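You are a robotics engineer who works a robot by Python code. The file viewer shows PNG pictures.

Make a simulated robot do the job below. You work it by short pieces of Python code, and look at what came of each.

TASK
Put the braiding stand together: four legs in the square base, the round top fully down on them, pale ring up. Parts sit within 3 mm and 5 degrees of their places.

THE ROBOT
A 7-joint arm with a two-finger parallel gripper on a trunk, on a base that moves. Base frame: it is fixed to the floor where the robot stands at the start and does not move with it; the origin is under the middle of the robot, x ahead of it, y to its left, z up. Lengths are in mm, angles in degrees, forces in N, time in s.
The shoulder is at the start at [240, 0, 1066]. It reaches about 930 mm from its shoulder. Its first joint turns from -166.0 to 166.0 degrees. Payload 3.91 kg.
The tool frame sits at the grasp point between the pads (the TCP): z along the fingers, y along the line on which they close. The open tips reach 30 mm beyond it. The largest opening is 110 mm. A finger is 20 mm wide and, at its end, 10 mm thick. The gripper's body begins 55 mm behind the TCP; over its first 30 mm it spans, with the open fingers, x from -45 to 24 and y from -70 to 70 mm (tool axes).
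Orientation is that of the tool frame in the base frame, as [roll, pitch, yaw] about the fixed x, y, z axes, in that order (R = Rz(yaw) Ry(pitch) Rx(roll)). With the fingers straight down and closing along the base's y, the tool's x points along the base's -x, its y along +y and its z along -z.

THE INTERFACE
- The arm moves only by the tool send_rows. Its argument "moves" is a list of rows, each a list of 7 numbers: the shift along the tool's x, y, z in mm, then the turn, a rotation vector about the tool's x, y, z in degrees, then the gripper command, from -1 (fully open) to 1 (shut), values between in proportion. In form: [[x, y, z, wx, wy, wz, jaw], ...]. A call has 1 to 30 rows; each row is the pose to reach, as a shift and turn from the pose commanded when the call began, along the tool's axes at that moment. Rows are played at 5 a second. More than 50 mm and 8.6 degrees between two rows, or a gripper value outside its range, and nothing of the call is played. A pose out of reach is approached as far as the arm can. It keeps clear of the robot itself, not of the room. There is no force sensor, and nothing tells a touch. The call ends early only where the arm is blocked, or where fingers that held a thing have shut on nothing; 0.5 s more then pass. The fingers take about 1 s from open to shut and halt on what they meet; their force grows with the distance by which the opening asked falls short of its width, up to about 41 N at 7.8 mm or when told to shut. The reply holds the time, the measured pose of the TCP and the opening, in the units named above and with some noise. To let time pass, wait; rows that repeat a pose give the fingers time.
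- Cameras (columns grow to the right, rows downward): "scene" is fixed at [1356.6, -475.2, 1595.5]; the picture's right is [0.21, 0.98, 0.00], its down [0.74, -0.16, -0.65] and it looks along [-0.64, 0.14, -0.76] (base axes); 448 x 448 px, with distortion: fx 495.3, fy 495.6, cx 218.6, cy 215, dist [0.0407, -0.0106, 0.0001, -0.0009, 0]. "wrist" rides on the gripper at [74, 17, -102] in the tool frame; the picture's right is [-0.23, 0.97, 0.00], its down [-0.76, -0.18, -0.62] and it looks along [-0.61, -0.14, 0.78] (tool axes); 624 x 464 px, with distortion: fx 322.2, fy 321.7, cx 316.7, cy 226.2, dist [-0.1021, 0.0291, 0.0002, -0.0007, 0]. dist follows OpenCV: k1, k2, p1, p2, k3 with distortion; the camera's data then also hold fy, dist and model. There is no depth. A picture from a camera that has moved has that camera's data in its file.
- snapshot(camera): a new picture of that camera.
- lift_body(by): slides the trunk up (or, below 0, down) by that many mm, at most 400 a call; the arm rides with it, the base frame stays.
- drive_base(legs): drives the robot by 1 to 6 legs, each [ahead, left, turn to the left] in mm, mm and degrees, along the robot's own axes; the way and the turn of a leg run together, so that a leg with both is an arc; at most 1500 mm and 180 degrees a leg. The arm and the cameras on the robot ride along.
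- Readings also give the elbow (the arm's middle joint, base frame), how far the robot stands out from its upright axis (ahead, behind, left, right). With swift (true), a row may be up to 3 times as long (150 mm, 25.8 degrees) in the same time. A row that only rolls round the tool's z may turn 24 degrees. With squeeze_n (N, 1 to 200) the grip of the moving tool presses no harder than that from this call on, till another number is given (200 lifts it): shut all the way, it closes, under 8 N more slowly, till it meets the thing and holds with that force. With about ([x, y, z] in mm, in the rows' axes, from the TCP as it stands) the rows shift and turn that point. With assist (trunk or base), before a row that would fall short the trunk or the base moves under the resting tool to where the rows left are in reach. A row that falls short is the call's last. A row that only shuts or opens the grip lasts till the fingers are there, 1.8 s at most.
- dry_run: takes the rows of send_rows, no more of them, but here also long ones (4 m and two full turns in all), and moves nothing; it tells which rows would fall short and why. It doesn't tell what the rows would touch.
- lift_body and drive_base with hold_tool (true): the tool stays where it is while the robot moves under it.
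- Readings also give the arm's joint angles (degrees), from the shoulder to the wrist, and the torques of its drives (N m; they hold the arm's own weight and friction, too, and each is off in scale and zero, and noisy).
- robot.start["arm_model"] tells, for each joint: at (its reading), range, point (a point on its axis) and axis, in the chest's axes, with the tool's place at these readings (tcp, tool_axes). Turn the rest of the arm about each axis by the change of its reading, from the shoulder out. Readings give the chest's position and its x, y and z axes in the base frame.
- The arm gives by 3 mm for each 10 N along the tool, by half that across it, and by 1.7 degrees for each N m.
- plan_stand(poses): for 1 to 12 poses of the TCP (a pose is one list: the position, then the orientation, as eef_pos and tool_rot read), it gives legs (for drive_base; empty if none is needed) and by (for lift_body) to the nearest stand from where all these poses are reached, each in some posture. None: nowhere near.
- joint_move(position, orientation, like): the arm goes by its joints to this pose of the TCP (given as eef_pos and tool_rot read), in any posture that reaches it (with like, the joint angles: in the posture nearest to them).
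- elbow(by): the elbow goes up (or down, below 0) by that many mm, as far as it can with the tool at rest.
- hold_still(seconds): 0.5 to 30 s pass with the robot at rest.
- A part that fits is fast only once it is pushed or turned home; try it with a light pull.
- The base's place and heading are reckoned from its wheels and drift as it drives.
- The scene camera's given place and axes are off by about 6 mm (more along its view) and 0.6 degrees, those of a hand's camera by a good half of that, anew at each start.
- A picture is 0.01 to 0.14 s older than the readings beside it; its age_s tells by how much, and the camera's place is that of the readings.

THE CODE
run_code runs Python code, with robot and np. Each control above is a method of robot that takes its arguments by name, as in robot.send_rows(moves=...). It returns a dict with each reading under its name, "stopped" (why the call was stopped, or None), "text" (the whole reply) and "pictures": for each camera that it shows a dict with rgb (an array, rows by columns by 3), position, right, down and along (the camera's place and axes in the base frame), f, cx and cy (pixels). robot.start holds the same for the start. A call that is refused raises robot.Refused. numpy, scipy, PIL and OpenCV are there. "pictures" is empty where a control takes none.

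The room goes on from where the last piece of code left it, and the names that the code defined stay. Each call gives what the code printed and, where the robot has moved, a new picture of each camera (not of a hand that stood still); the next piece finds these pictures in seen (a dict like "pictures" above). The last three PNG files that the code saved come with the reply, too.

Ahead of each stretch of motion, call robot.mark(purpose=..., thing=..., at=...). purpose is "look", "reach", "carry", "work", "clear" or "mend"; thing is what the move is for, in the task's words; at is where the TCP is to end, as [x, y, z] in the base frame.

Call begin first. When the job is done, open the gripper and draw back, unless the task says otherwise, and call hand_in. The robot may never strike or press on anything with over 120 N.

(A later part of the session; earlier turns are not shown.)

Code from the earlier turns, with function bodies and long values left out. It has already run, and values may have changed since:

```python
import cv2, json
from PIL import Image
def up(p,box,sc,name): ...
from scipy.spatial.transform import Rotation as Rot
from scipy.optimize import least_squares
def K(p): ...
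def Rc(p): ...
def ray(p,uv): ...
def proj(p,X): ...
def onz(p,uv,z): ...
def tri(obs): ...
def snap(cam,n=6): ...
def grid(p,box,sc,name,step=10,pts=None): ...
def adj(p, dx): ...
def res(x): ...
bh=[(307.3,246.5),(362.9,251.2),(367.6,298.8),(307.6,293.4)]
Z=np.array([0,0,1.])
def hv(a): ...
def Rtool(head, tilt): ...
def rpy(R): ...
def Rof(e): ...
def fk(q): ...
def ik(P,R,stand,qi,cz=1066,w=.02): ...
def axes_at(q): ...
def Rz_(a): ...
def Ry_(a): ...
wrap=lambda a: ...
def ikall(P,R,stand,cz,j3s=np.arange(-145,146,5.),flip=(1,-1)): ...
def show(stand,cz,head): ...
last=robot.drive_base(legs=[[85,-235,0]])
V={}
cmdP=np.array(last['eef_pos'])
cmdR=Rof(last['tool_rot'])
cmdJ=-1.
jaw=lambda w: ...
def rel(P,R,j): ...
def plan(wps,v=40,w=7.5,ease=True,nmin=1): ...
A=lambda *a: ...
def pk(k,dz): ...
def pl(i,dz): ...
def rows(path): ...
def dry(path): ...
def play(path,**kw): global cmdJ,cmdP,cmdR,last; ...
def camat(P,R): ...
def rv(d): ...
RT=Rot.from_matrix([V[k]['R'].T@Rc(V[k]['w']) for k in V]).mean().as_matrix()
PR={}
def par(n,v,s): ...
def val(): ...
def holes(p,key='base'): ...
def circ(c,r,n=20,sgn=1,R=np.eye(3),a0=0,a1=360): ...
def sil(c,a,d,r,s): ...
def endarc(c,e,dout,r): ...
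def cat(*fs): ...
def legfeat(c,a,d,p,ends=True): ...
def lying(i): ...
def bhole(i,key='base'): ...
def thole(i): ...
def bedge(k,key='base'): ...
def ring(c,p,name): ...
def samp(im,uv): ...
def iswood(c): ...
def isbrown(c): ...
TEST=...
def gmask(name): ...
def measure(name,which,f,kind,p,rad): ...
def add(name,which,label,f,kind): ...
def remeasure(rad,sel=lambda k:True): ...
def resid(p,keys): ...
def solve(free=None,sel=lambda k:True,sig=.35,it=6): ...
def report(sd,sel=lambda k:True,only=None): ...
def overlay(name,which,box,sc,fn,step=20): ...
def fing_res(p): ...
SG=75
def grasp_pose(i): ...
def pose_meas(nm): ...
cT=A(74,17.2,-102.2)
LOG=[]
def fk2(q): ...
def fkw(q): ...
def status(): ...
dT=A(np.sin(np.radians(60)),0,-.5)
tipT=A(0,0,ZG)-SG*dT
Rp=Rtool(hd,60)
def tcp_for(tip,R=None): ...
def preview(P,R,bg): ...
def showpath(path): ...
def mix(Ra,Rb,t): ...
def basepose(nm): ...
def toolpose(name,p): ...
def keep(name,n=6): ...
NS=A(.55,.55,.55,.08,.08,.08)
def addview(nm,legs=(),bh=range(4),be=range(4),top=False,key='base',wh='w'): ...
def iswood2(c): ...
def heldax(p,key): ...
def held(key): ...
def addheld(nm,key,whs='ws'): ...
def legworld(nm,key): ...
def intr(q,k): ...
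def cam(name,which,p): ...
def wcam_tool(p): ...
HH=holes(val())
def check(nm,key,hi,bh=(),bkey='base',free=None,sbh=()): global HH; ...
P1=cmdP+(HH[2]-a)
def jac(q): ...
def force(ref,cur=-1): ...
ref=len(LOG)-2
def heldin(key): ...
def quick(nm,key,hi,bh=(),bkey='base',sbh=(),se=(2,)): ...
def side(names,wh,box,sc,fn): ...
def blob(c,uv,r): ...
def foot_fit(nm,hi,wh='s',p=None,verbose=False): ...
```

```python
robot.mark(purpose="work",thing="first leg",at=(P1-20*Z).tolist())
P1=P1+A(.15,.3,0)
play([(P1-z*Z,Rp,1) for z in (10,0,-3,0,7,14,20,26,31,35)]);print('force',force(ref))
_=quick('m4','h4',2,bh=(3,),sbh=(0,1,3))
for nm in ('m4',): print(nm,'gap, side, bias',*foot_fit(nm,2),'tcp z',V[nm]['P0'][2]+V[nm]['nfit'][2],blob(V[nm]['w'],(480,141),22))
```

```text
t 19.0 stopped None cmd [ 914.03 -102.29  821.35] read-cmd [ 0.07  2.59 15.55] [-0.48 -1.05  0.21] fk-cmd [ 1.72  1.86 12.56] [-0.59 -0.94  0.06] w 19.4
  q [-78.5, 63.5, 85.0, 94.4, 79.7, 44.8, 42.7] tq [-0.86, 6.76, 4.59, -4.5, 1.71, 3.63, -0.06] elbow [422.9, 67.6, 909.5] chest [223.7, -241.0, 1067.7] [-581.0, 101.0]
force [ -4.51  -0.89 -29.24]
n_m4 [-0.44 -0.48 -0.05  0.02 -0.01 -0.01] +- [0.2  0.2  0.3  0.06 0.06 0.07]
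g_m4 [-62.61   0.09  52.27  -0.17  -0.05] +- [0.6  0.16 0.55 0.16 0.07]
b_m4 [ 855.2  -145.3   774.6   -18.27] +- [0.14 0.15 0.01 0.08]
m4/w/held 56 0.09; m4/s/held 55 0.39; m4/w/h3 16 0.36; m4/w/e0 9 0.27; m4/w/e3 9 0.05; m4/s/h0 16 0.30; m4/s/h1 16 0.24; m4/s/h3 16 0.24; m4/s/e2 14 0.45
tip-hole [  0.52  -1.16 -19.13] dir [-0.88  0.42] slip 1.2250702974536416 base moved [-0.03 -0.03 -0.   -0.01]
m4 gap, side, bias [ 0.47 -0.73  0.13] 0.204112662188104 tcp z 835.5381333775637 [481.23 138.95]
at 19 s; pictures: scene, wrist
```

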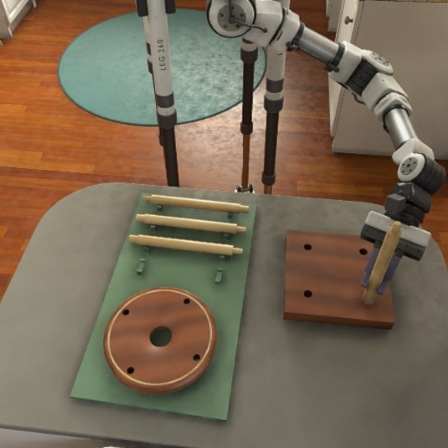

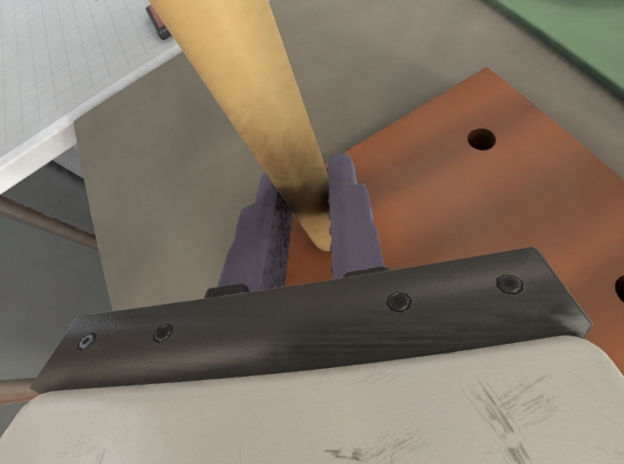

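```python
play([(P1-z*Z,Rp,1) for z in (27,21,18)]);print('force',force(ref))
_=quick('q4','h4',2,bh=(3,),sbh=(0,1,3))
for nm in ('q4',): print(nm,'gap, side, bias',*foot_fit(nm,2),'tcp z',V[nm]['P0'][2]+V[nm]['nfit'][2],blob(V[nm]['w'],(480,141),22))
```

```text
t 20.1 stopped None cmd [ 914.03 -102.29  838.35] read-cmd [0.87 1.49 0.85] [ 0.18 -0.03  0.06] fk-cmd [1.44 0.97 0.09] [ 0.21 -0.04 -0.04] w 19.4
  q [-78.2, 64.8, 85.1, 94.8, 80.2, 45.3, 41.0] tq [1.37, 14.23, -10.3, 2.92, -0.89, -0.73, -0.25] elbow [424.4, 74.2, 914.5] chest [226.6, -240.1, 1066.2] [-581.0, 101.0]
force [-0.68 -3.29  0.54]
n_q4 [ 0.17  0.1  -0.87  0.08 -0.02 -0.01] +- [0.2  0.19 0.3  0.06 0.06 0.07]
g_q4 [-62.58   0.07  52.32  -0.16  -0.05] +- [0.62 0.16 0.55 0.16 0.07]
b_q4 [ 855.15 -145.34  774.6   -18.26] +- [0.14 0.15 0.01 0.08]
q4/w/held 56 0.09; q4/s/held 56 0.41; q4/w/h3 16 0.33; q4/w/e0 9 0.21; q4/w/e3 9 0.04; q4/s/h0 16 0.30; q4/s/h1 16 0.25; q4/s/h3 16 0.21; q4/s/e2 14 0.59
tip-hole [  0.17  -0.63 -16.84] dir [ 0.13 -0.34] slip 1.22870873052504 base moved [-0.08 -0.07  0.   -0.  ]
q4 gap, side, bias [ 2.   -0.72  0.18] 0.17432577965242474 tcp z 838.1557961641731 [480.45 139.71]
at 20 s; pictures: scene, wrist
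```

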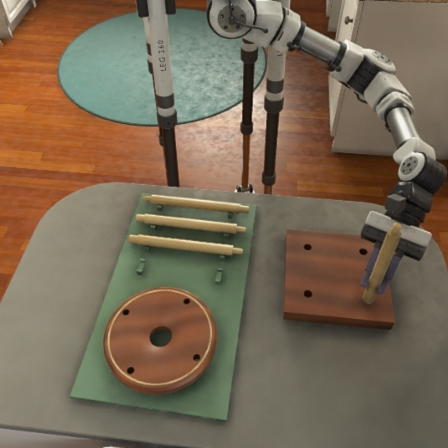

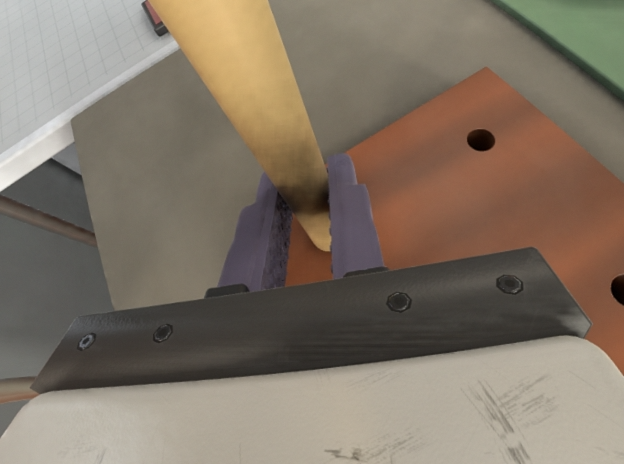

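```python
def gpts(w):
    f=[(x,s*y,z) for x in (-10,0,10) for s in (1,-1) for z in np.linspace(-55,30,10) for y in (w/2,w/2+(10 if z>6 else 17))]
    b=[(x,y,z) for x in (-26,0,26) for y in np.linspace(-72,72,13) for z in (-55,-80,-112)]+[(-46,y,z) for y in (-20,0,20) for z in (-55,-100)]
    wr=[(46*np.cos(a),46*np.sin(a),z) for a in np.linspace(0,6.28,16) for z in np.linspace(-250,-112,6)]
    cm=[(85+x,20+y,-113+z) for x in (-22,0,22) for y in (-22,0,22) for z in (-22,0,22)]
    return np.array(f),np.array(b+wr+cm)
STAND=[2]
def dleg(X,i):
    h=HH[i];dz=np.clip(X[:,2]-(h[2]+221),0,None);return np.hypot(np.clip(np.linalg.norm(X[:,:2]-h[:2],axis=1)-10.5,-10,None),dz).min()
def clear(path,heldleg=False):
    for P,R,j in path:
        f,b=gpts(max(21,(1-j)*55));f=P+f@R.T;b=P+b@R.T;s=f'{P.round(0)} j{j:.2f} fing {min(dleg(f,i) for i in STAND):.0f} body {min(dleg(b,i) for i in STAND):.0f} zmin f {f[:,2].min():.0f} b {b[:,2].min():.0f}'
        so=ikall(P,R,(87,-239.3,0),1066,[85,100,115],(1,));W=P-205*R[:,2]
        if so:
            fa=np.vstack([np.linspace(W,e,12) for m,q,e in so]);s+=f' forearm {min(dleg(fa,i) for i in STAND)-50:.0f} q {so[len(so)//2][1].round(0)}'
        if heldleg:
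            l=P+(tipT+np.outer(np.linspace(0,240,25),dT))@R.T;s+=f' leg {min(dleg(l,i) for i in STAND)-10.5:.0f} z {l[:,2].min():.0f}'
        print(s)
Pg,Rg=grasp_pose(3);OFF=A(1.1,1.2,0)   # measured minus commanded
print(Pg,V['c4']['P0']+PR['n_c4'][0][:3]-V['c4']['cmdP']);Pg=Pg-OFF-1.5*Z
save=(cmdP,cmdR,cmdJ);cmdP=P1-21*Z;cmdJ=jaw(44)
back=cmdP-55*Rp[:,2]
path2=plan([(back,Rp,jaw(44)),(A(790,-170,885),mix(Rp,Rg,.3),jaw(44)),(Pg-55*Rg[:,2],Rg,jaw(44)),(Pg,Rg,jaw(44))],v=32,w=8.3)
clear(path2);cmdP,cmdR,cmdJ=save;print(dry(path2))
```

```text
[ 710.13 -458.19  787.45] [0.43 0.12 0.6 ]
[904. -89. 845.] j0.20 fing 11 body 45 zmin f 821 b 832 forearm 147 q [-80.  82. 100.  96.  55.  31.  52.]
[884. -71. 860.] j0.20 fing 23 body 72 zmin f 837 b 848 forearm 174 q [-83.  84. 100.  98.  52.  32.  54.]
[864. -74. 868.] j0.20 fing 31 body 79 zmin f 842 b 858 forearm 182 q [-86.  86. 100. 104.  58.  31.  41.]
[843. -90. 875.] j0.20 fing 39 body 80 zmin f 844 b 868 forearm 184 q [-88.  89. 100. 110.  69.  31.  21.]
[ 823. -114.  880.] j0.20 fing 54 body 81 zmin f 846 b 877 forearm 184 q [-88.  93. 100. 117.  79.  31.   1.]
[ 806. -140.  883.] j0.20 fing 76 body 84 zmin f 847 b 884 forearm 186 q [-87.  96. 100. 122.  87.  32. -19.]
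[ 792. -165.  885.] j0.20 fing 99 body 87 zmin f 846 b 887 forearm 188 q [-85. 100. 100. 126.  91.  34. -35.]
[ 783. -187.  885.] j0.20 fing 120 body 90 zmin f 844 b 889 forearm 189 q [-82. 103. 100. 128.  92.  37. -49.]
[ 774. -210.  884.] j0.20 fing 143 body 95 zmin f 842 b 890 forearm 190 q [-79. 106. 100. 129.  92.  39. -60.]
[ 767. -234.  882.] j0.20 fing 166 body 104 zmin f 840 b 892 forearm 191 q [-74. 108. 100. 130.  90.  42. -70.]
[ 760. -259.  880.] j0.20 fing 191 body 114 zmin f 838 b 894 forearm 194 q [-70. 109. 100. 129.  87.  44. -80.]
[ 754. -284.  877.] j0.20 fing 215 body 127 zmin f 836 b 896 forearm 197 q [-66. 109. 100. 128.  84.  47. -88.]
[ 748. -309.  873.] j0.20 fing 236 body 137 zmin f 832 b 896 forearm 200 q [-61. 108. 100. 127.  82.  49. -96.]
[ 743. -333.  868.] j0.20 fing 256 body 150 zmin f 828 b 892 forearm 202 q [ -57.  106.  100.  125.   79.   52. -103.]
[ 738. -357.  862.] j0.20 fing 276 body 163 zmin f 823 b 887 forearm 200 q [ -54.  104.  100.  123.   76.   54. -110.]
[ 733. -380.  856.] j0.20 fing 295 body 177 zmin f 818 b 883 forearm 199 q [ -50.  101.  100.  121.   74.   56. -116.]
[ 728. -401.  848.] j0.20 fing 310 body 189 zmin f 812 b 878 forearm 197 q [ -48.   98.  100.  119.   72.   57. -122.]
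[ 723. -421.  840.] j0.20 fing 323 body 200 zmin f 807 b 872 forearm 196 q [ -45.   95.  100.  117.   71.   58. -128.]
[ 717. -438.  830.] j0.20 fing 336 body 213 zmin f 799 b 855 forearm 194 q [ -44.   92.  100.  116.   71.   58. -133.]
[ 712. -453.  802.] j0.20 fing 352 body 229 zmin f 771 b 827 forearm 197 q [ -42.   85.  100.  115.   79.   60. -136.]
[ 709. -459.  786.] j0.20 fing 359 body 236 zmin f 755 b 811 forearm 201 q [ -42.   81.  100.  114.   82.   61. -137.]
every row is in reach
at 20 s; pictures: scene, wrist
```

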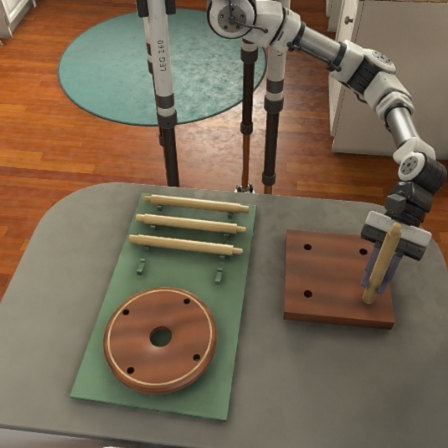

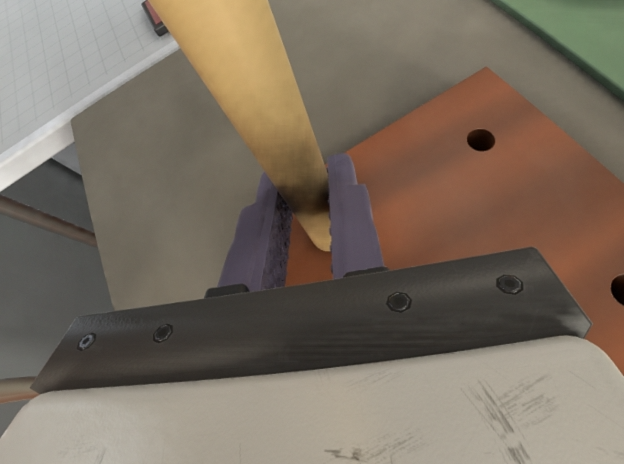

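```python
play([(P1-21.5*Z,Rp,1)])
robot.mark(purpose="clear",thing="first leg",at=back.tolist())
play([(P1-21.5*Z,Rp,jaw(44))])
if last['width']>38:
    robot.mark(purpose="reach",thing="second leg",at=Pg.tolist())
    path2=path2[:-1]+[(Pg-5*Rg[:,2],Rg,jaw(44)),path2[-1]]
    play(path2)
def atgrasp(nm,i,others):
    keep(nm);addview(nm,legs=(i,)+others,bh=(),be=())
    for rad in (12,6,3): remeasure(rad,lambda k:k[0]==nm);sd=solve(['n_'+nm],lambda k:k[0]==nm)
    remeasure(1.5,lambda k:k[0]==nm);sd=solve()
    report(sd,lambda k:k[0]==nm,lambda k:k in('n_'+nm,'wcam','legz','ldim','base','top'));overlay(nm,'w',(0,0,624,320),2,'a.png')
    p=val();P,R=toolpose(nm,p);l=p[f'leg{i}'];e=R.T@(np.r_[l[:2],p['legz']]+SG*hv(l[2])-P);print('leg in tool',e,R.T@hv(l[2])*100);return e
e=atgrasp('g3',3,(2,1))
```

```text
t 20.5 stopped None cmd [ 914.03 -102.29  834.85] read-cmd [1.37 3.29 3.35] [ 0.01 -0.14 -0.03] fk-cmd [1.71 1.71 1.43] [ 0.11 -0.15 -0.1 ] w 19.4
  q [-78.2, 64.5, 85.1, 94.5, 80.0, 45.3, 41.6] tq [0.26, 12.83, -9.11, 1.65, -0.65, -0.41, -0.11] elbow [424.7, 72.8, 913.6] chest [226.4, -240.2, 1066.4] [-581.0, 101.0]
t 21.2 stopped None cmd [ 914.03 -102.29  834.85] read-cmd [ 0.17  1.79 -0.05] [ 0.01 -0.14 -0.03] fk-cmd [2.47 1.51 0.01] [ 0.02 -0.21 -0.06] w 44.4
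  q [-78.1, 64.3, 85.1, 94.3, 80.0, 45.2, 41.8] tq [-0.6, 13.63, -10.72, 1.32, -0.56, -0.67, -0.1] elbow [427.4, 69.9, 912.0] chest [226.5, -240.2, 1066.3] [-581.0, 101.0]
t 26.0 stopped None cmd [ 709.03 -459.39  785.95] read-cmd [ 1.97  1.39 -0.45] [0.06 0.16 0.15] fk-cmd [1.04 0.9  0.51] [0.06 0.2  0.06] w 44.4
  q [-42.5, 76.3, 96.9, 114.2, 85.5, 66.4, -137.8] tq [-0.64, 12.22, -10.02, 0.39, -0.26, -0.46, -0.18] elbow [608.0, -28.9, 974.8] chest [225.3, -241.3, 1066.5] [-581.0, 101.0]
wcam [ 0.26  3.9  -1.04  0.11 -0.13  0.01] +- [0.39 0.18 0.64 0.07 0.11 0.08]
legz [771.89] +- [0.44]
ldim [  7.9   10.52   6.02  19.83 221.82 239.08] +- [0.07 0.02 0.07 3.   5.   0.45]
base [ 855.18 -145.23  774.64  -18.25] +- [0.4  0.37 0.47 0.08]
top [ 924.22 -501.57  792.51   -0.64] +- [0.38 0.54 0.48 0.09]
n_g3 [ 0.05 -0.02  0.03 -0.02 -0.   -0.05] +- [0.38 0.53 0.28 0.07 0.06 0.05]
g3/w/L3 32 0.08; g3/w/L2 12 0.07; g3/w/L1 3 0.09
leg in tool [-0.24 -0.47 16.73] [ 86.56   0.13 -50.07]
at 26 s; pictures: scene, wrist, a.png
```

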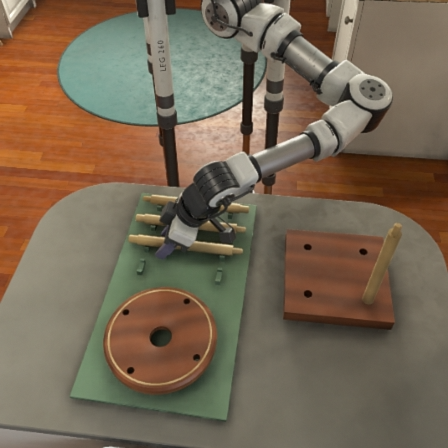

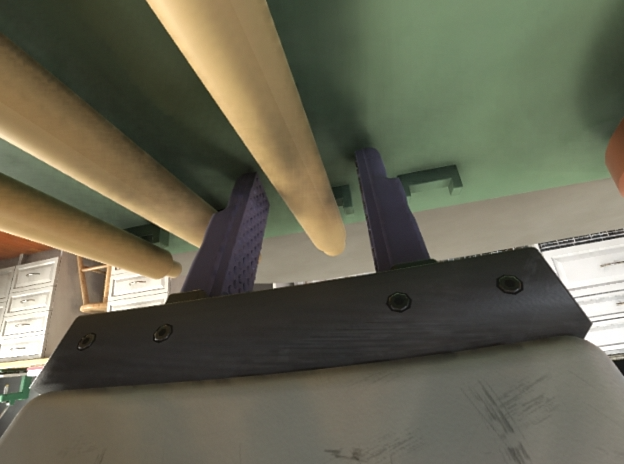

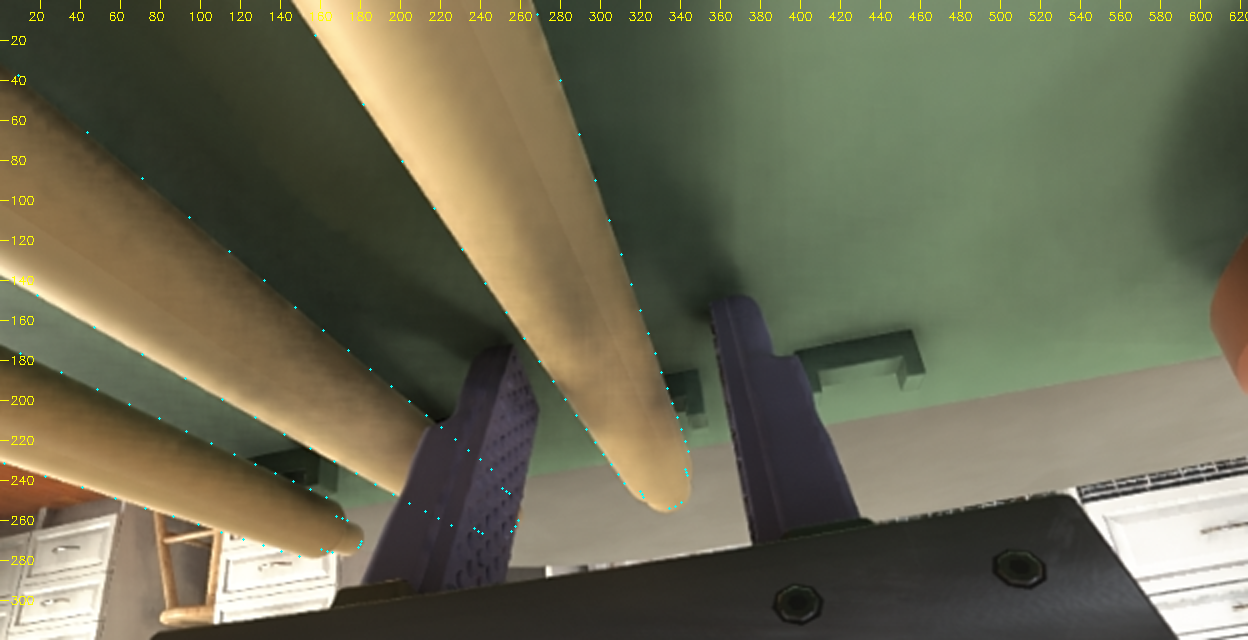

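```python
play([(cmdP,Rg,1)])
tipT=A(e[0],-.15,e[2])-SG*dT;Pg=cmdP.copy()
OFFP=V['b4']['P0']+PR['n_b4'][0][:3]-V['b4']['cmdP'];print(OFFP)
HH=holes(val());Ph=tcp_for(HH[3]+7*Z)-OFFP
path=plan([(Pg+35*Z,Rg,1),(Pg+A(25,45,105),mix(Rg,Rp,.36),1),(Ph+A(-8,-10,28),mix(Rg,Rp,.97),1),(Ph,Rp,1)],v=25,w=8.3)
clear(path,True);print(dry(path))
```

```text
t 27.0 stopped None cmd [ 709.03 -459.39  785.95] read-cmd [0.57 0.29 1.75] [0.03 0.08 0.2 ] fk-cmd [1.11 0.78 1.66] [ 0.03  0.06 -0.02] w 19.4
  q [-42.5, 76.4, 96.8, 114.3, 85.5, 66.4, -137.8] tq [-0.01, 12.62, -10.1, -0.23, -0.29, -0.31, -0.16] elbow [604.5, -30.8, 976.1] chest [225.2, -241.3, 1066.5] [-581.0, 101.0]
[ 1.43  2.39 -0.18]
[ 709. -459.  799.] j1.00 fing 361 body 236 zmin f 768 b 825 forearm 199 q [ -41.   84.  100.  115.   80.   60. -138.] leg 239 z 785
[ 709. -459.  822.] j1.00 fing 361 body 236 zmin f 790 b 847 forearm 200 q [ -41.   90.  100.  116.   75.   58. -137.] leg 239 z 807
[ 710. -457.  838.] j1.00 fing 364 body 241 zmin f 805 b 870 forearm 210 q [ -40.   95.  100.  118.   75.   56. -134.] leg 232 z 818
[ 713. -452.  854.] j1.00 fing 363 body 243 zmin f 820 b 883 forearm 214 q [ -40.  100.  100.  120.   75.   54. -130.] leg 225 z 829
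[ 717. -445.  869.] j1.00 fing 356 body 240 zmin f 833 b 895 forearm 217 q [ -41.  105.  100.  122.   76.   52. -126.] leg 218 z 837
[ 722. -435.  880.] j1.00 fing 346 body 236 zmin f 844 b 905 forearm 222 q [ -42.  109.  100.  123.   77.   50. -121.] leg 212 z 842
[ 728. -425.  888.] j1.00 fing 334 body 232 zmin f 852 b 912 forearm 229 q [ -44.  112.  100.  125.   80.   49. -117.] leg 207 z 844
[ 734. -414.  891.] j1.00 fing 322 body 230 zmin f 855 b 914 forearm 234 q [ -46.  114.  100.  127.   85.   47. -113.] leg 203 z 841
[ 742. -401.  891.] j1.00 fing 307 body 226 zmin f 855 b 910 forearm 238 q [ -48.  114.  100.  129.   91.   46. -109.] leg 199 z 836
[ 753. -384.  892.] j1.00 fing 286 body 217 zmin f 855 b 905 forearm 239 q [ -51.  113.  100.  130.   96.   45. -104.] leg 190 z 831
[ 767. -364.  892.] j1.00 fing 262 body 204 zmin f 855 b 902 forearm 236 q [-55. 111. 100. 130. 102.  44. -97.] leg 179 z 826
[ 782. -342.  893.] j1.00 fing 234 body 189 zmin f 856 b 899 forearm 227 q [-59. 109. 100. 130. 106.  42. -89.] leg 167 z 822
[ 798. -318.  893.] j1.00 fing 205 body 162 zmin f 857 b 896 forearm 210 q [-63. 106. 100. 129. 110.  40. -79.] leg 154 z 818
[ 815. -295.  893.] j1.00 fing 176 body 131 zmin f 858 b 895 forearm 189 q [-66. 103. 100. 128. 112.  37. -68.] leg 142 z 815
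[ 831. -272.  893.] j1.00 fing 147 body 102 zmin f 860 b 894 forearm 169 q [-70.  99. 100. 126. 112.  34. -55.] leg 131 z 812
[ 846. -252.  893.] j1.00 fing 122 body 76 zmin f 862 b 890 forearm 151 q [-72.  96. 100. 123. 109.  30. -41.] leg 120 z 810
[ 859. -234.  893.] j1.00 fing 100 body 54 zmin f 865 b 886 forearm 137 q [-74.  93. 100. 120. 104.  27. -25.] leg 110 z 810
[ 869. -221.  893.] j1.00 fing 83 body 38 zmin f 868 b 883 forearm 128 q [-76.  91. 100. 117.  96.  23.  -7.] leg 103 z 809
[ 876. -212.  879.] j1.00 fing 72 body 27 zmin f 855 b 867 forearm 122 q [-76.  86. 100. 114.  92.  23.   6.] leg 96 z 796
[ 879. -209.  865.] j1.00 fing 67 body 23 zmin f 842 b 853 forearm 120 q [-77.  83. 100. 113.  91.  24.  11.] leg 94 z 782
every row is in reach
at 27 s; pictures: scene, wrist
```

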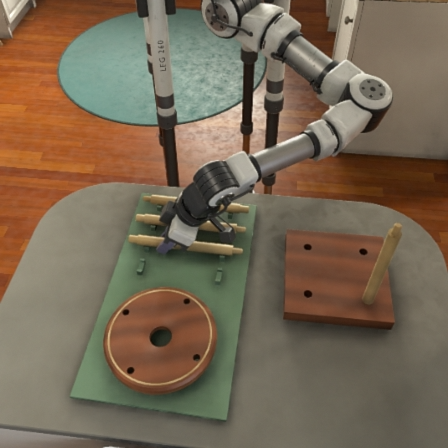

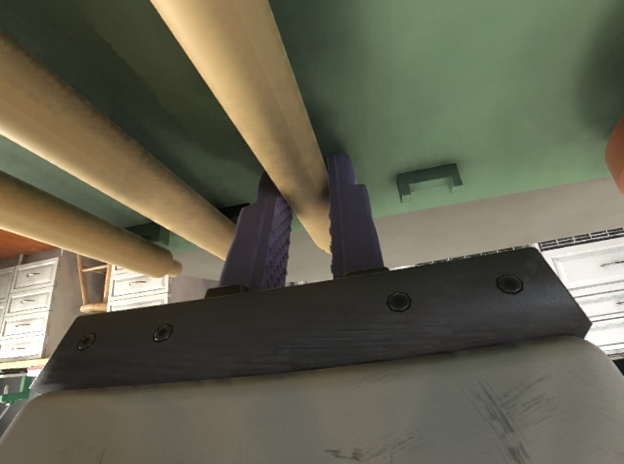

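```python
Rp=Rtool(-33,60);Ph=tcp_for(HH[3]+7*Z)-OFFP
path=plan([(Pg+35*Z,Rg,1),(Pg+A(25,45,105),mix(Rg,Rp,.36),1),(Ph+A(-8,-10,26),mix(Rg,Rp,.97),1),(Ph,Rp,1)],v=25,w=8.3)
path=path[:-1]+[(Ph+4*Z,Rp,1),path[-1]]
t=dry(path);print(t)
if t.startswith('every'):
    robot.mark(purpose="carry",thing="second leg",at=(Ph-27*Z).tolist())
    play(path);ref=len(LOG)-1
    a,d=check('b3','h3',3,bh=())
    overlay('b3','s',(270,190,410,330),7,'a.png',10);overlay('b3','w',(0,0,624,320),2,'b.png')
```

```text
every row is in reach
t 31.3 stopped None cmd [ 877.2  -210.52  865.39] read-cmd [ 0.7   1.42 -0.69] [-0.14 -0.03  0.33] fk-cmd [1.83 1.62 2.79] [-0.24 -0.11  0.05] w 19.4
  q [-74.7, 92.2, 106.4, 117.4, 127.2, 17.0, -35.6] tq [-0.23, 12.53, -11.56, -1.54, 0.22, -0.84, -0.13] elbow [453.9, 96.8, 1067.6] chest [225.6, -240.5, 1063.6] [-581.0, 101.0]
wcam [ 0.36  3.93 -1.26  0.1  -0.13 -0.  ] +- [0.39 0.18 0.62 0.07 0.11 0.08]
legz [772.06] +- [0.42]
ldim [  7.92  10.54   6.02  19.8  221.75 239.12] +- [0.07 0.02 0.06 3.   4.99 0.44]
base [ 855.15 -145.4   774.88  -18.26] +- [0.38 0.33 0.45 0.07]
n_b3 [-0.27  0.43 -0.5   0.08  0.02  0.01] +- [0.37 0.32 0.49 0.06 0.07 0.07]
h3 [-64.99  -0.13  56.17   0.05  -0.1 ] +- [0.94 0.17 0.69 0.14 0.08]
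b3/w/held 56 0.27; b3/s/held 64 0.37; b3/w/e0 7 0.04; b3/w/e3 6 0.19
tip [ 892.11 -217.63  781.6 ] dir [-0.05  0.24] hole-tip [-1.38  1.59 -6.72]
at 31 s; pictures: scene, wrist, a.png, b.png
```

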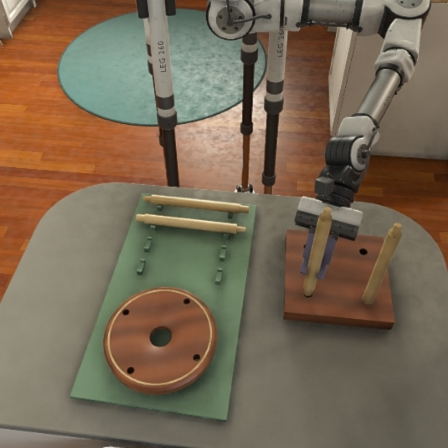

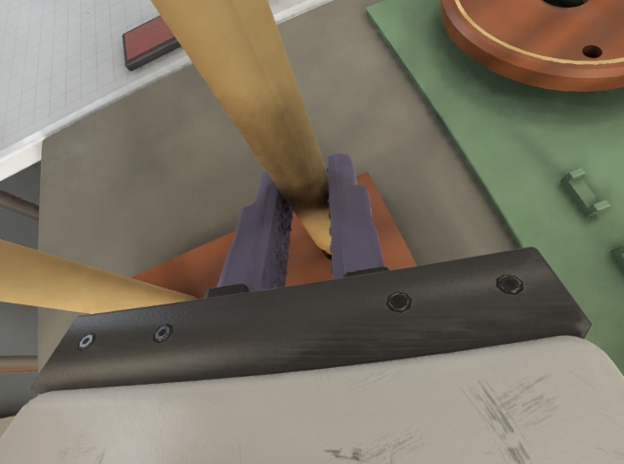

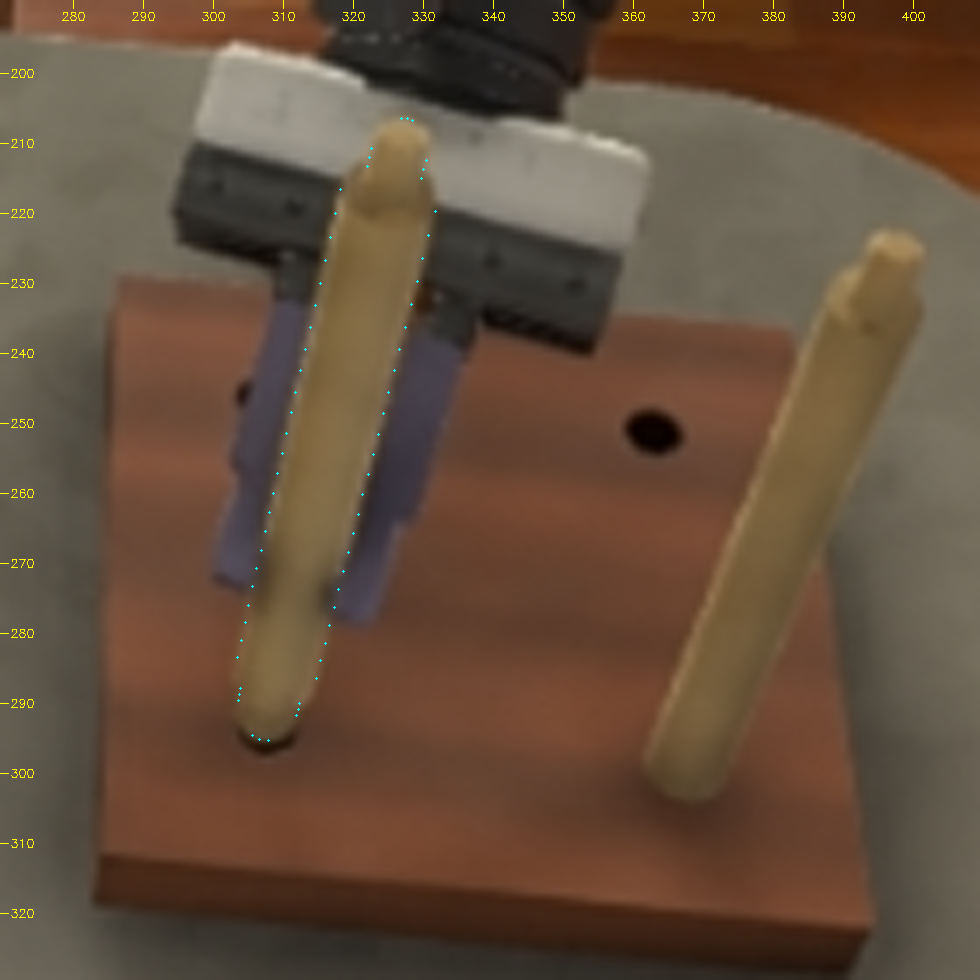

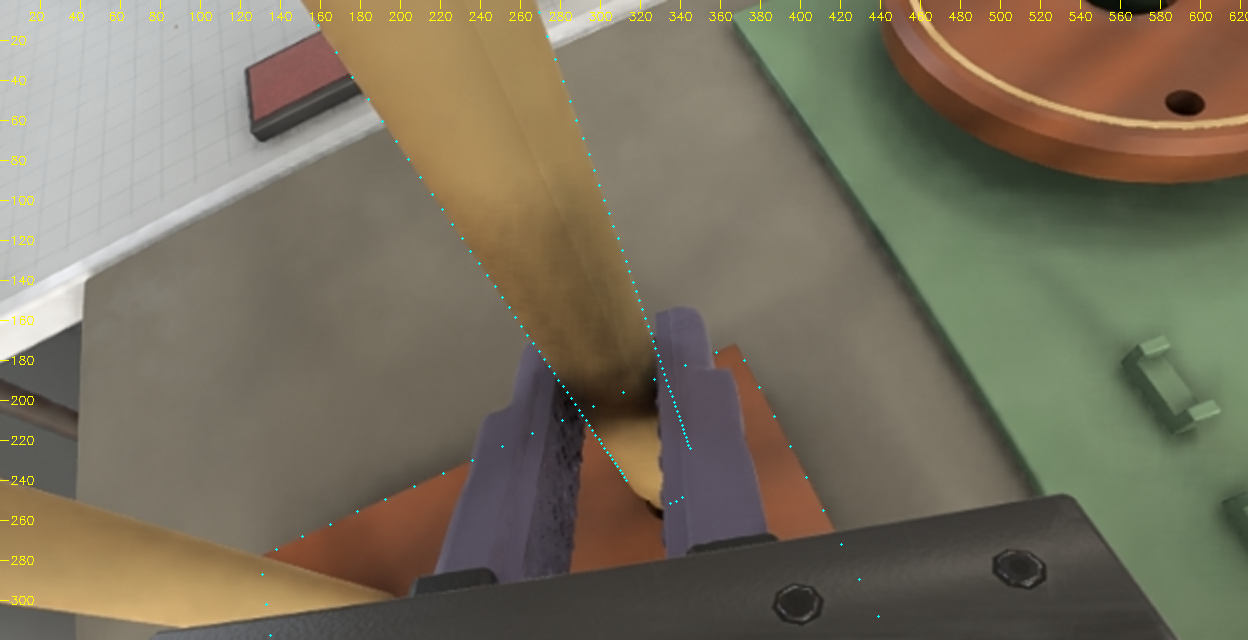

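```python
print([r['pictures']['wrist']['position'] for r in V['b3']['w']['raw']],seen['wrist']['position'])
w2=snap('wrist');s2=snap('scene');print(w2['position'])
print([blob({'rgbf':r['pictures']['wrist']['rgb'].astype(float)},(592,51),11) for r in V['b3']['w']['raw']+w2['raw']])
def basepose(nm):
    v=V[nm];w=v['w'];R=Rc(w)@RT.T;P=w['position']-R@cT
    a,b=fkw(v['q']);a=a+(v['chest'][2]-1066.4)*Z;v['P0']=(P+v['P']+2*a)/4;v['R0']=Rot.from_matrix([R,v['R'],b]).mean().as_matrix()
def keep(name,n=6):
    V[name]={'w':snap('wrist',n),'s':snap('scene',n),'P':np.array(last['eef_pos']),'R':Rof(last['tool_rot']),'width':last['width'],'cmdP':cmdP.copy(),'cmdR':cmdR.copy(),'q':np.array(last['joint angles']),'chest':np.array(last['chest position'])}
    basepose(name);par('n_'+name,np.zeros(6),NS);return V[name]
addview('b3',bh=(),be=(),top=True)
a,d=check('b3','h3',3,bh=())
print(resid(val(),[('b3','w','held')]))
p=val();X=circ(HH[3],8.2,24)[0]
c=cam('b3','s',p);grid(c,(295,280,323,303),24,'a.png',5,proj(c,X))
c=cam('b3','w',p);grid(c,(300,225,350,270),14,'b.png',5,proj(c,np.vstack([X,circ(a+19.5*d,10.5,24)[0]])))
a4,d4=legworld('b4','h4');c=cam('b4','w',p);grid(c,(300,225,350,270),14,'c.png',5,proj(c,np.vstack([circ(HH[2],8.2,24)[0],circ(a4+19.5*d4,10.5,24)[0]])))
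```

```text
[array([ 825.9, -195.9,  979.7]), array([ 825.9, -195.9,  979.7]), array([ 825.9, -195.9,  979.7]), array([ 825.9, -195.9,  979.7]), array([ 825.9, -195.9,  979.7]), array([ 825.9, -195.9,  979.7])] [ 825.9 -195.9  979.7]
[ 825.9 -195.9  979.7]
[array([592.01,  51.25]), array([592.01,  51.26]), array([591.99,  51.25]), array([592.01,  51.26]), array([592.  ,  51.26]), array([592.  ,  51.25]), array([592.  ,  51.25]), array([592.  ,  51.25]), array([592.  ,  51.25]), array([592.02,  51.24]), array([592.  ,  51.25]), array([592.02,  51.25])]
wcam [ 0.26  3.94 -0.96  0.14 -0.16  0.04] +- [0.38 0.17 0.6  0.06 0.1  0.07]
legz [771.88] +- [0.42]
ldim [  7.9   10.53   6.01  19.82 221.81 239.  ] +- [0.07 0.02 0.06 3.   5.   0.44]
base [ 855.22 -145.37  774.66  -18.27] +- [0.37 0.33 0.44 0.07]
n_b3 [ 0.17  0.19 -0.44  0.1   0.02  0.03] +- [0.33 0.31 0.4  0.06 0.07 0.05]
h3 [-63.2   -0.12  55.25   0.04  -0.09] +- [0.82 0.17 0.65 0.14 0.08]
b3/w/held 55 0.22; b3/s/held 64 0.37; b3/w/e0 7 0.14; b3/w/e3 6 0.10; b3/w/ring 12 0.08; b3/w/t1 16 0.33
tip [ 892.64 -217.91  782.27] dir [-0.05  0.22] hole-tip [-1.86  1.94 -7.61]
{('b3', 'w', 'held'): array([ 1.24,  1.33,  1.34, -0.42, -0.43,  1.36,  0.82,  0.76,  0.79,  0.61,  0.83,  0.15,  0.55,  0.52,  0.09, -0.15, -0.15, -0.18, -0.38, -0.36, -0.58,
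       -0.19, -0.1 , -0.13, -0.06, -0.05, -0.01,  0.  ,  0.04,  0.08,  0.11,  0.21,  0.87,  0.87, -0.02,  0.03,  0.21, -0.02, -0.03,  0.06,  0.05,  0.05,
        0.02, -0.01, -0.01,  0.04,  0.03,  0.02, -0.15, -0.17, -0.02,  0.03, -0.26, -0.07,  0.03])}
at 31 s; pictures: a.png, b.png, c.png
```

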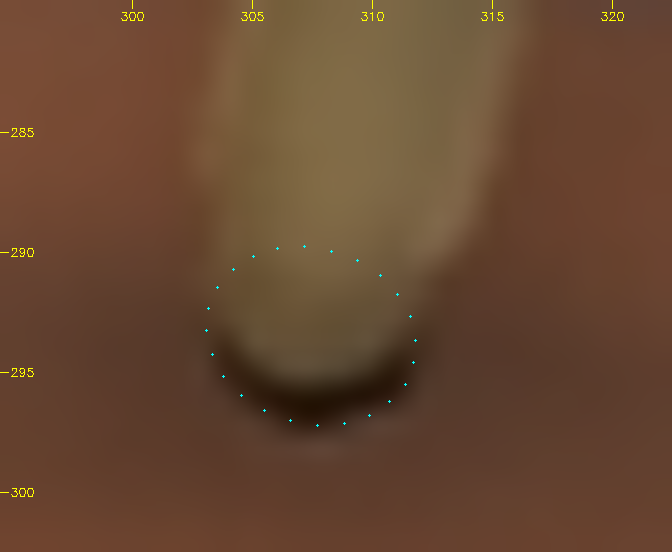

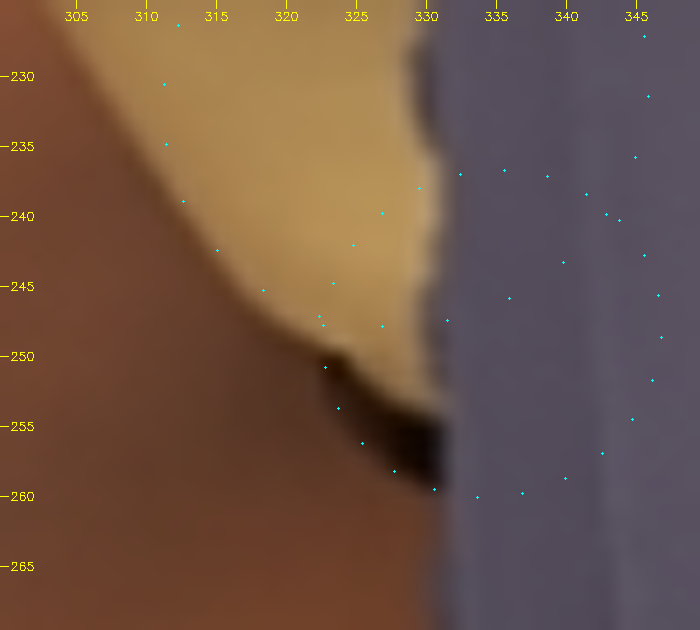

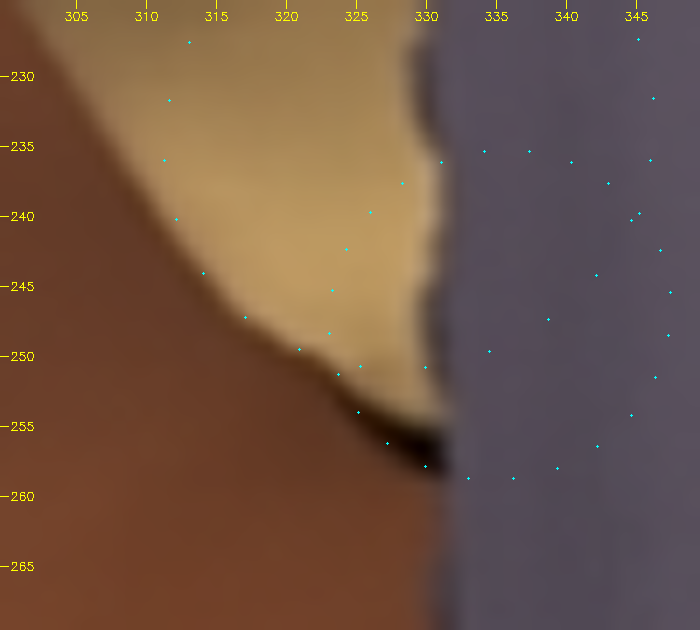

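```python
def shoulder(key):
    def f(c,p,name):
        P,R=toolpose(name,p);a,d=heldax(p,key);w=-np.cross(d,[0,1,0.]);w/=np.linalg.norm(w);w=w*np.sign(w@(cT-a));B=R@np.c_[w,[0,-1,0],d]
        return cat(circ(P+R@(a+p['sh'][0]*d),p['ldim'][1],9,1,B,18,62),circ(P+R@(a+p['sh'][1]*d),p['ldim'][0],5,1,B,8,34))
    return f
par('sh',[19.7,2.5],A(.3,1.5))
TEST['sh']=lambda i,o:iswood2(i)&(o[...,1]<.75*i[...,1])
def gmask(name):
    m=np.zeros((464,624),np.uint8);cv2.fillPoly(m,[np.array([(0,464),(20,385),(72,300),(170,298),(520,243),(565,232),(624,310),(624,464)])],1)
    c=V[name]['w']['rgbf'];f=((c[...,2]>c[...,1]*1.08)&(c[...,2]>c[...,0]*.93)&(c[...,2]>25)).astype(np.uint8);f=cv2.morphologyEx(f,cv2.MORPH_OPEN,np.ones((3,3)));
    return m|cv2.dilate(f,np.ones((5,5)))
def addheld(nm,key,whs='ws'):
    if key not in PR: par(key,np.r_[tipT,0,0],A(1,.4,1,.5,.3))
    for wh in whs: add(nm,wh,'held',held(key),'held')
    add(nm,'w','sh',shoulder(key),'sh')
for nm,key in (('a4','h4'),('b4','h4'),('b3','h3')): addheld(nm,key)
PR['h3'][2]=A(1,.4,1,.5,.3)
for rad in (3,1.5): remeasure(rad,lambda k:k[0] in('a4','b4','b3'));sd=solve()
report(sd,lambda k:k[0] in('a4','b4','b3'),lambda k:k in('h3','h4','sh','n_b3'));HH=holes(val())
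for nm,key,hi in (('b4','h4',2),('b3','h3',3)):
    a,d=legworld(nm,key);print('dir',np.degrees(d[:2]),'hole-tip',HH[hi]-a,resid(val(),[(nm,'w','sh')]))
```

```text
h4 [-63.64  -0.21  52.88  -0.04   0.23] +- [0.38 0.13 0.51 0.08 0.06]
n_b3 [-0.11  0.33 -0.08  0.09 -0.05  0.04] +- [0.31 0.3  0.36 0.06 0.07 0.05]
h3 [-65.28   0.23  55.24  -0.24  -0.17] +- [0.44 0.14 0.51 0.11 0.07]
sh [19.61  1.15] +- [0.28 0.65]
a4/w/held 59 0.06; a4/s/held 65 0.45; a4/w/h2 16 0.20; a4/w/h3 16 0.25; a4/w/e0 7 0.27; a4/w/e3 12 0.23; b4/w/held 59 0.07; b4/s/held 63 0.38; b4/w/h3 16 0.40; b4/w/e0 9 0.12; b4/w/e3 10 0.03; b3/w/held 57 0.23; b3/s/held 64 0.37; b3/w/e0 8 0.05; b3/w/e3 6 0.07; b3/w/ring 12 0.10; b3/w/t1 16 0.32; a4/w/sh 12 0.17; b4/w/sh 10 0.28; b3/w/sh 9 0.18
dir [-0.09 -0.05] hole-tip [-0.32  0.09 -6.04] {('b4', 'w', 'sh'): array([-0.32,  0.04,  0.18,  0.2 ,  0.21,  0.17,  0.21,  0.22, -0.09, -0.  ])}
dir [0.17 0.14] hole-tip [-0.5   1.49 -6.17] {('b3', 'w', 'sh'): array([-0.58, -0.29, -0.12, -0.09, -0.02,  0.02,  0.08,  0.13, -0.43])}
at 31 s; pictures: none, as the robot has not moved
```

```python
def insert(dl,thing):
    global P1
    P1=cmdP+dl
    play([(P1-z*Z,Rp,1) for z in (-3,-1,3,8)]);F=force(ref);print('force',F)
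    if F[2]<-5: print('not entering');return False
    robot.mark(purpose="work",thing=thing,at=(P1-20*Z).tolist())
    play([(P1-z*Z,Rp,1) for z in (14,19,23.5)]);print('force',force(ref));return True
ok=insert(A(-.7,1.4,-6.2),"second leg")
_=quick('j3','h3',3,bh=(),sbh=(1,));print(foot_fit('j3',3))
grid(V['j3']['s'],(280,200,410,330),7,'a.png')
```

```text
t 32.4 stopped None cmd [ 876.5  -209.12  851.19] read-cmd [1.   1.72 0.81] [-0.14 -0.03  0.33] fk-cmd [1.43 0.88 3.35] [-0.28 -0.09  0.03] w 19.4
  q [-74.9, 90.1, 107.2, 116.9, 128.6, 17.1, -34.8] tq [-0.48, 13.04, -10.92, -1.54, 0.07, -1.03, -0.09] elbow [453.0, 96.8, 1056.0] chest [225.7, -240.5, 1063.6] [-581.0, 101.0]
force [-1.59  0.11  0.46]
t 33.3 stopped None cmd [ 876.5  -209.12  835.69] read-cmd [0.8  1.22 6.31] [-0.13 -0.39  0.17] fk-cmd [1.61 1.63 6.5 ] [-0.14 -0.32  0.15] w 19.4
  q [-75.1, 87.8, 107.7, 116.3, 130.3, 17.5, -34.0] tq [0.66, 10.53, -6.12, -1.2, -0.14, 0.11, -0.11] elbow [448.8, 98.3, 1036.3] chest [224.0, -241.3, 1063.0] [-581.0, 101.0]
force [-0.92 -2.13 -9.23]
n_j3 [-0.12 -0.05 -0.28  0.04  0.01 -0.01] +- [0.31 0.2  0.47 0.06 0.07 0.07]
g_j3 [-65.72   0.    56.1   -0.04  -0.07] +- [0.83 0.18 0.69 0.17 0.07]
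b_j3 [ 855.23 -145.52  774.68  -18.32] +- [0.23 0.2  0.01 0.09]
j3/w/held 58 0.08; j3/s/held 55 0.38; j3/w/e0 11 0.03; j3/w/e3 6 0.13; j3/s/h1 16 0.31; j3/s/e2 5 0.24
tip-hole [  0.53  -0.63 -19.86] dir [-0.29  0.14] slip -0.810771351460807 base moved [-0.1  -0.12  0.   -0.06]
(array([-0.71,  0.12, -0.19]), np.float64(0.09666665866351705))
at 33 s; pictures: scene, wrist, a.png
```

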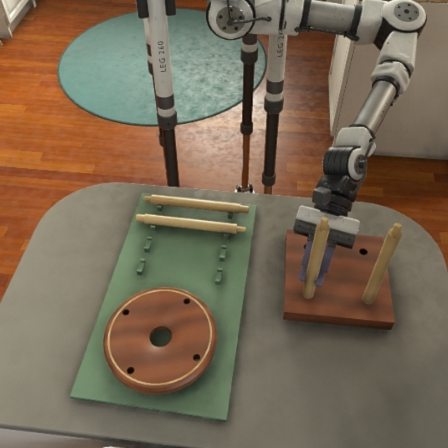

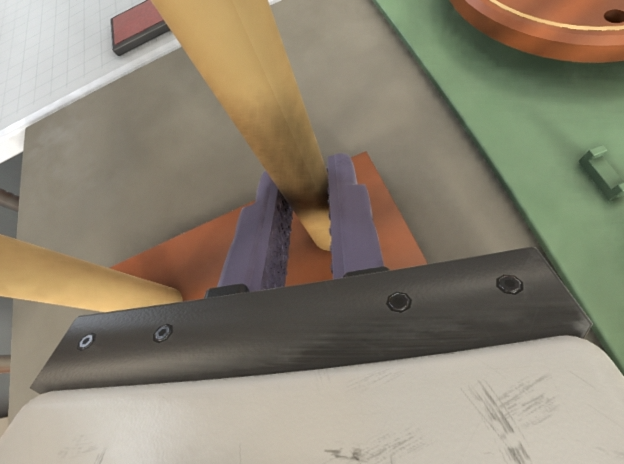

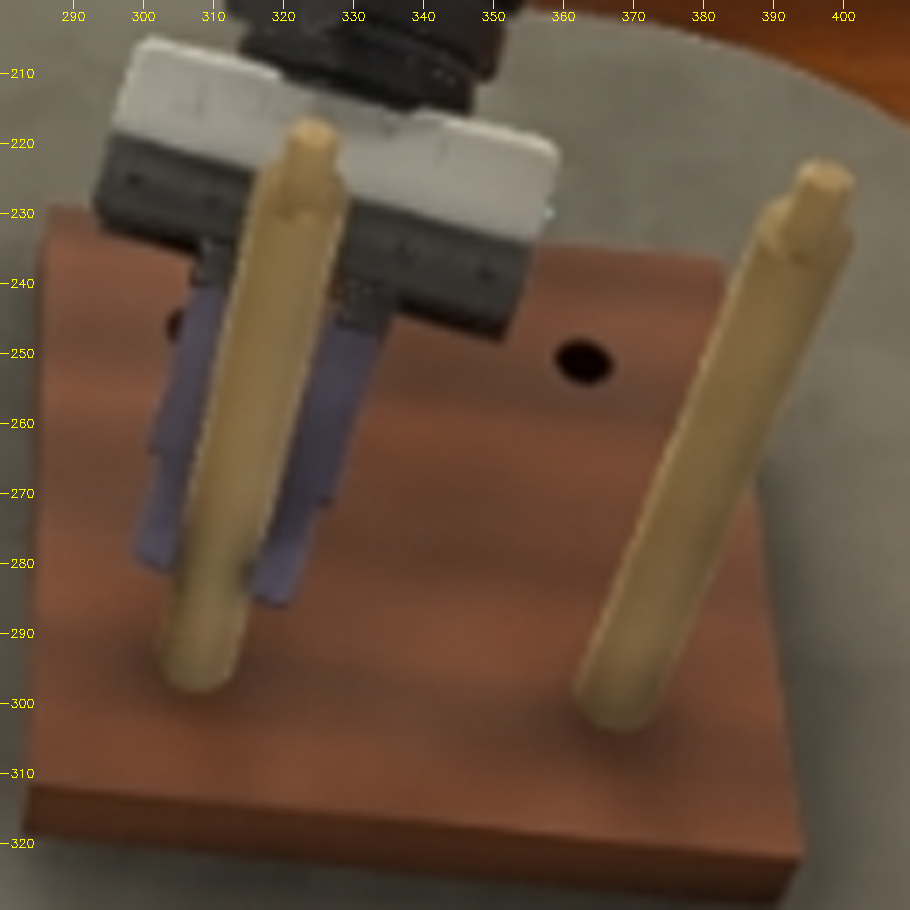

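```python
STAND=[2,3]
def plan_next(i,mid,off):
    global Pg,Rg,path2,back,cmdP,cmdR,cmdJ
    Pg,Rg=grasp_pose(i);Pg=Pg-off
    save=(cmdP,cmdR,cmdJ);cmdP=P1-21*Z;cmdJ=jaw(44);back=cmdP-55*Rp[:,2]
    path2=plan([(back,Rp,jaw(44)),(mid,mix(Rp,Rg,.33),jaw(44)),(Pg-55*Rg[:,2],Rg,jaw(44)),(Pg,Rg,jaw(44))],v=32,w=8.3)
    path2=path2[:-1]+[(Pg-5*Rg[:,2],Rg,jaw(44)),path2[-1]]
    cmdP,cmdR,cmdJ=save;clear(path2);print(dry(path2))
plan_next(2,A(750,-250,880),A(.7,1.1,2.5))
```

```text
[ 864. -198.  848.] j0.20 fing 11 body 42 zmin f 824 b 836 forearm 149 q [-81.  76. 100. 118. 118.  29. -13.]
[ 841. -184.  864.] j0.20 fing 25 body 64 zmin f 840 b 852 forearm 174 q [-85.  79. 100. 122. 115.  28. -11.]
[ 821. -186.  870.] j0.20 fing 36 body 83 zmin f 843 b 860 forearm 186 q [-87.  82. 100. 127. 118.  31. -23.]
[ 802. -196.  874.] j0.20 fing 49 body 87 zmin f 843 b 868 forearm 191 q [-86.  86. 100. 131. 121.  35. -38.]
[ 784. -211.  877.] j0.20 fing 64 body 88 zmin f 843 b 876 forearm 193 q [-84.  91. 100. 134. 122.  39. -52.]
[ 768. -228.  879.] j0.20 fing 81 body 89 zmin f 842 b 882 forearm 195 q [-81.  97. 100. 137. 121.  42. -66.]
[ 754. -245.  880.] j0.20 fing 99 body 90 zmin f 841 b 885 forearm 196 q [-78. 102. 100. 139. 118.  43. -77.]
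[ 743. -259.  880.] j0.20 fing 117 body 91 zmin f 839 b 888 forearm 195 q [-75. 106. 100. 139. 113.  44. -86.]
[ 732. -274.  879.] j0.20 fing 136 body 91 zmin f 838 b 890 forearm 194 q [-71. 110. 100. 139. 107.  44. -93.]
[ 723. -289.  877.] j0.20 fing 155 body 93 zmin f 836 b 893 forearm 191 q [-68. 112. 100. 138. 101.  45. -98.]
[ 714. -305.  874.] j0.20 fing 174 body 95 zmin f 834 b 895 forearm 188 q [ -65.  112.  100.  137.   95.   47. -104.]
[ 705. -321.  871.] j0.20 fing 192 body 98 zmin f 831 b 896 forearm 183 q [ -62.  112.  100.  136.   89.   48. -108.]
[ 697. -338.  867.] j0.20 fing 201 body 102 zmin f 827 b 893 forearm 178 q [ -59.  110.  100.  134.   85.   50. -113.]
[ 690. -354.  861.] j0.20 fing 208 body 104 zmin f 822 b 889 forearm 173 q [ -57.  107.  100.  132.   81.   52. -118.]
[ 683. -370.  855.] j0.20 fing 216 body 109 zmin f 817 b 884 forearm 167 q [ -55.  104.  100.  131.   78.   54. -123.]
[ 676. -386.  848.] j0.20 fing 225 body 116 zmin f 812 b 878 forearm 162 q [ -53.  100.  100.  129.   77.   55. -128.]
[ 670. -402.  840.] j0.20 fing 233 body 125 zmin f 806 b 872 forearm 157 q [ -52.   95.  100.  128.   75.   57. -134.]
[ 663. -417.  829.] j0.20 fing 243 body 137 zmin f 798 b 855 forearm 155 q [ -50.   90.  100.  126.   76.   58. -139.]
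[ 658. -432.  801.] j0.20 fing 258 body 149 zmin f 770 b 827 forearm 162 q [ -49.   81.  100.  126.   85.   63. -142.]
[ 656. -437.  789.] j0.20 fing 263 body 153 zmin f 758 b 815 forearm 163 q [ -49.   77.  100.  125.   89.   65. -143.]
[ 655. -439.  785.] j0.20 fing 265 body 155 zmin f 754 b 810 forearm 164 q [ -49.   76.  100.  125.   90.   66. -143.]
every row is in reach
at 33 s; pictures: scene, wrist
```

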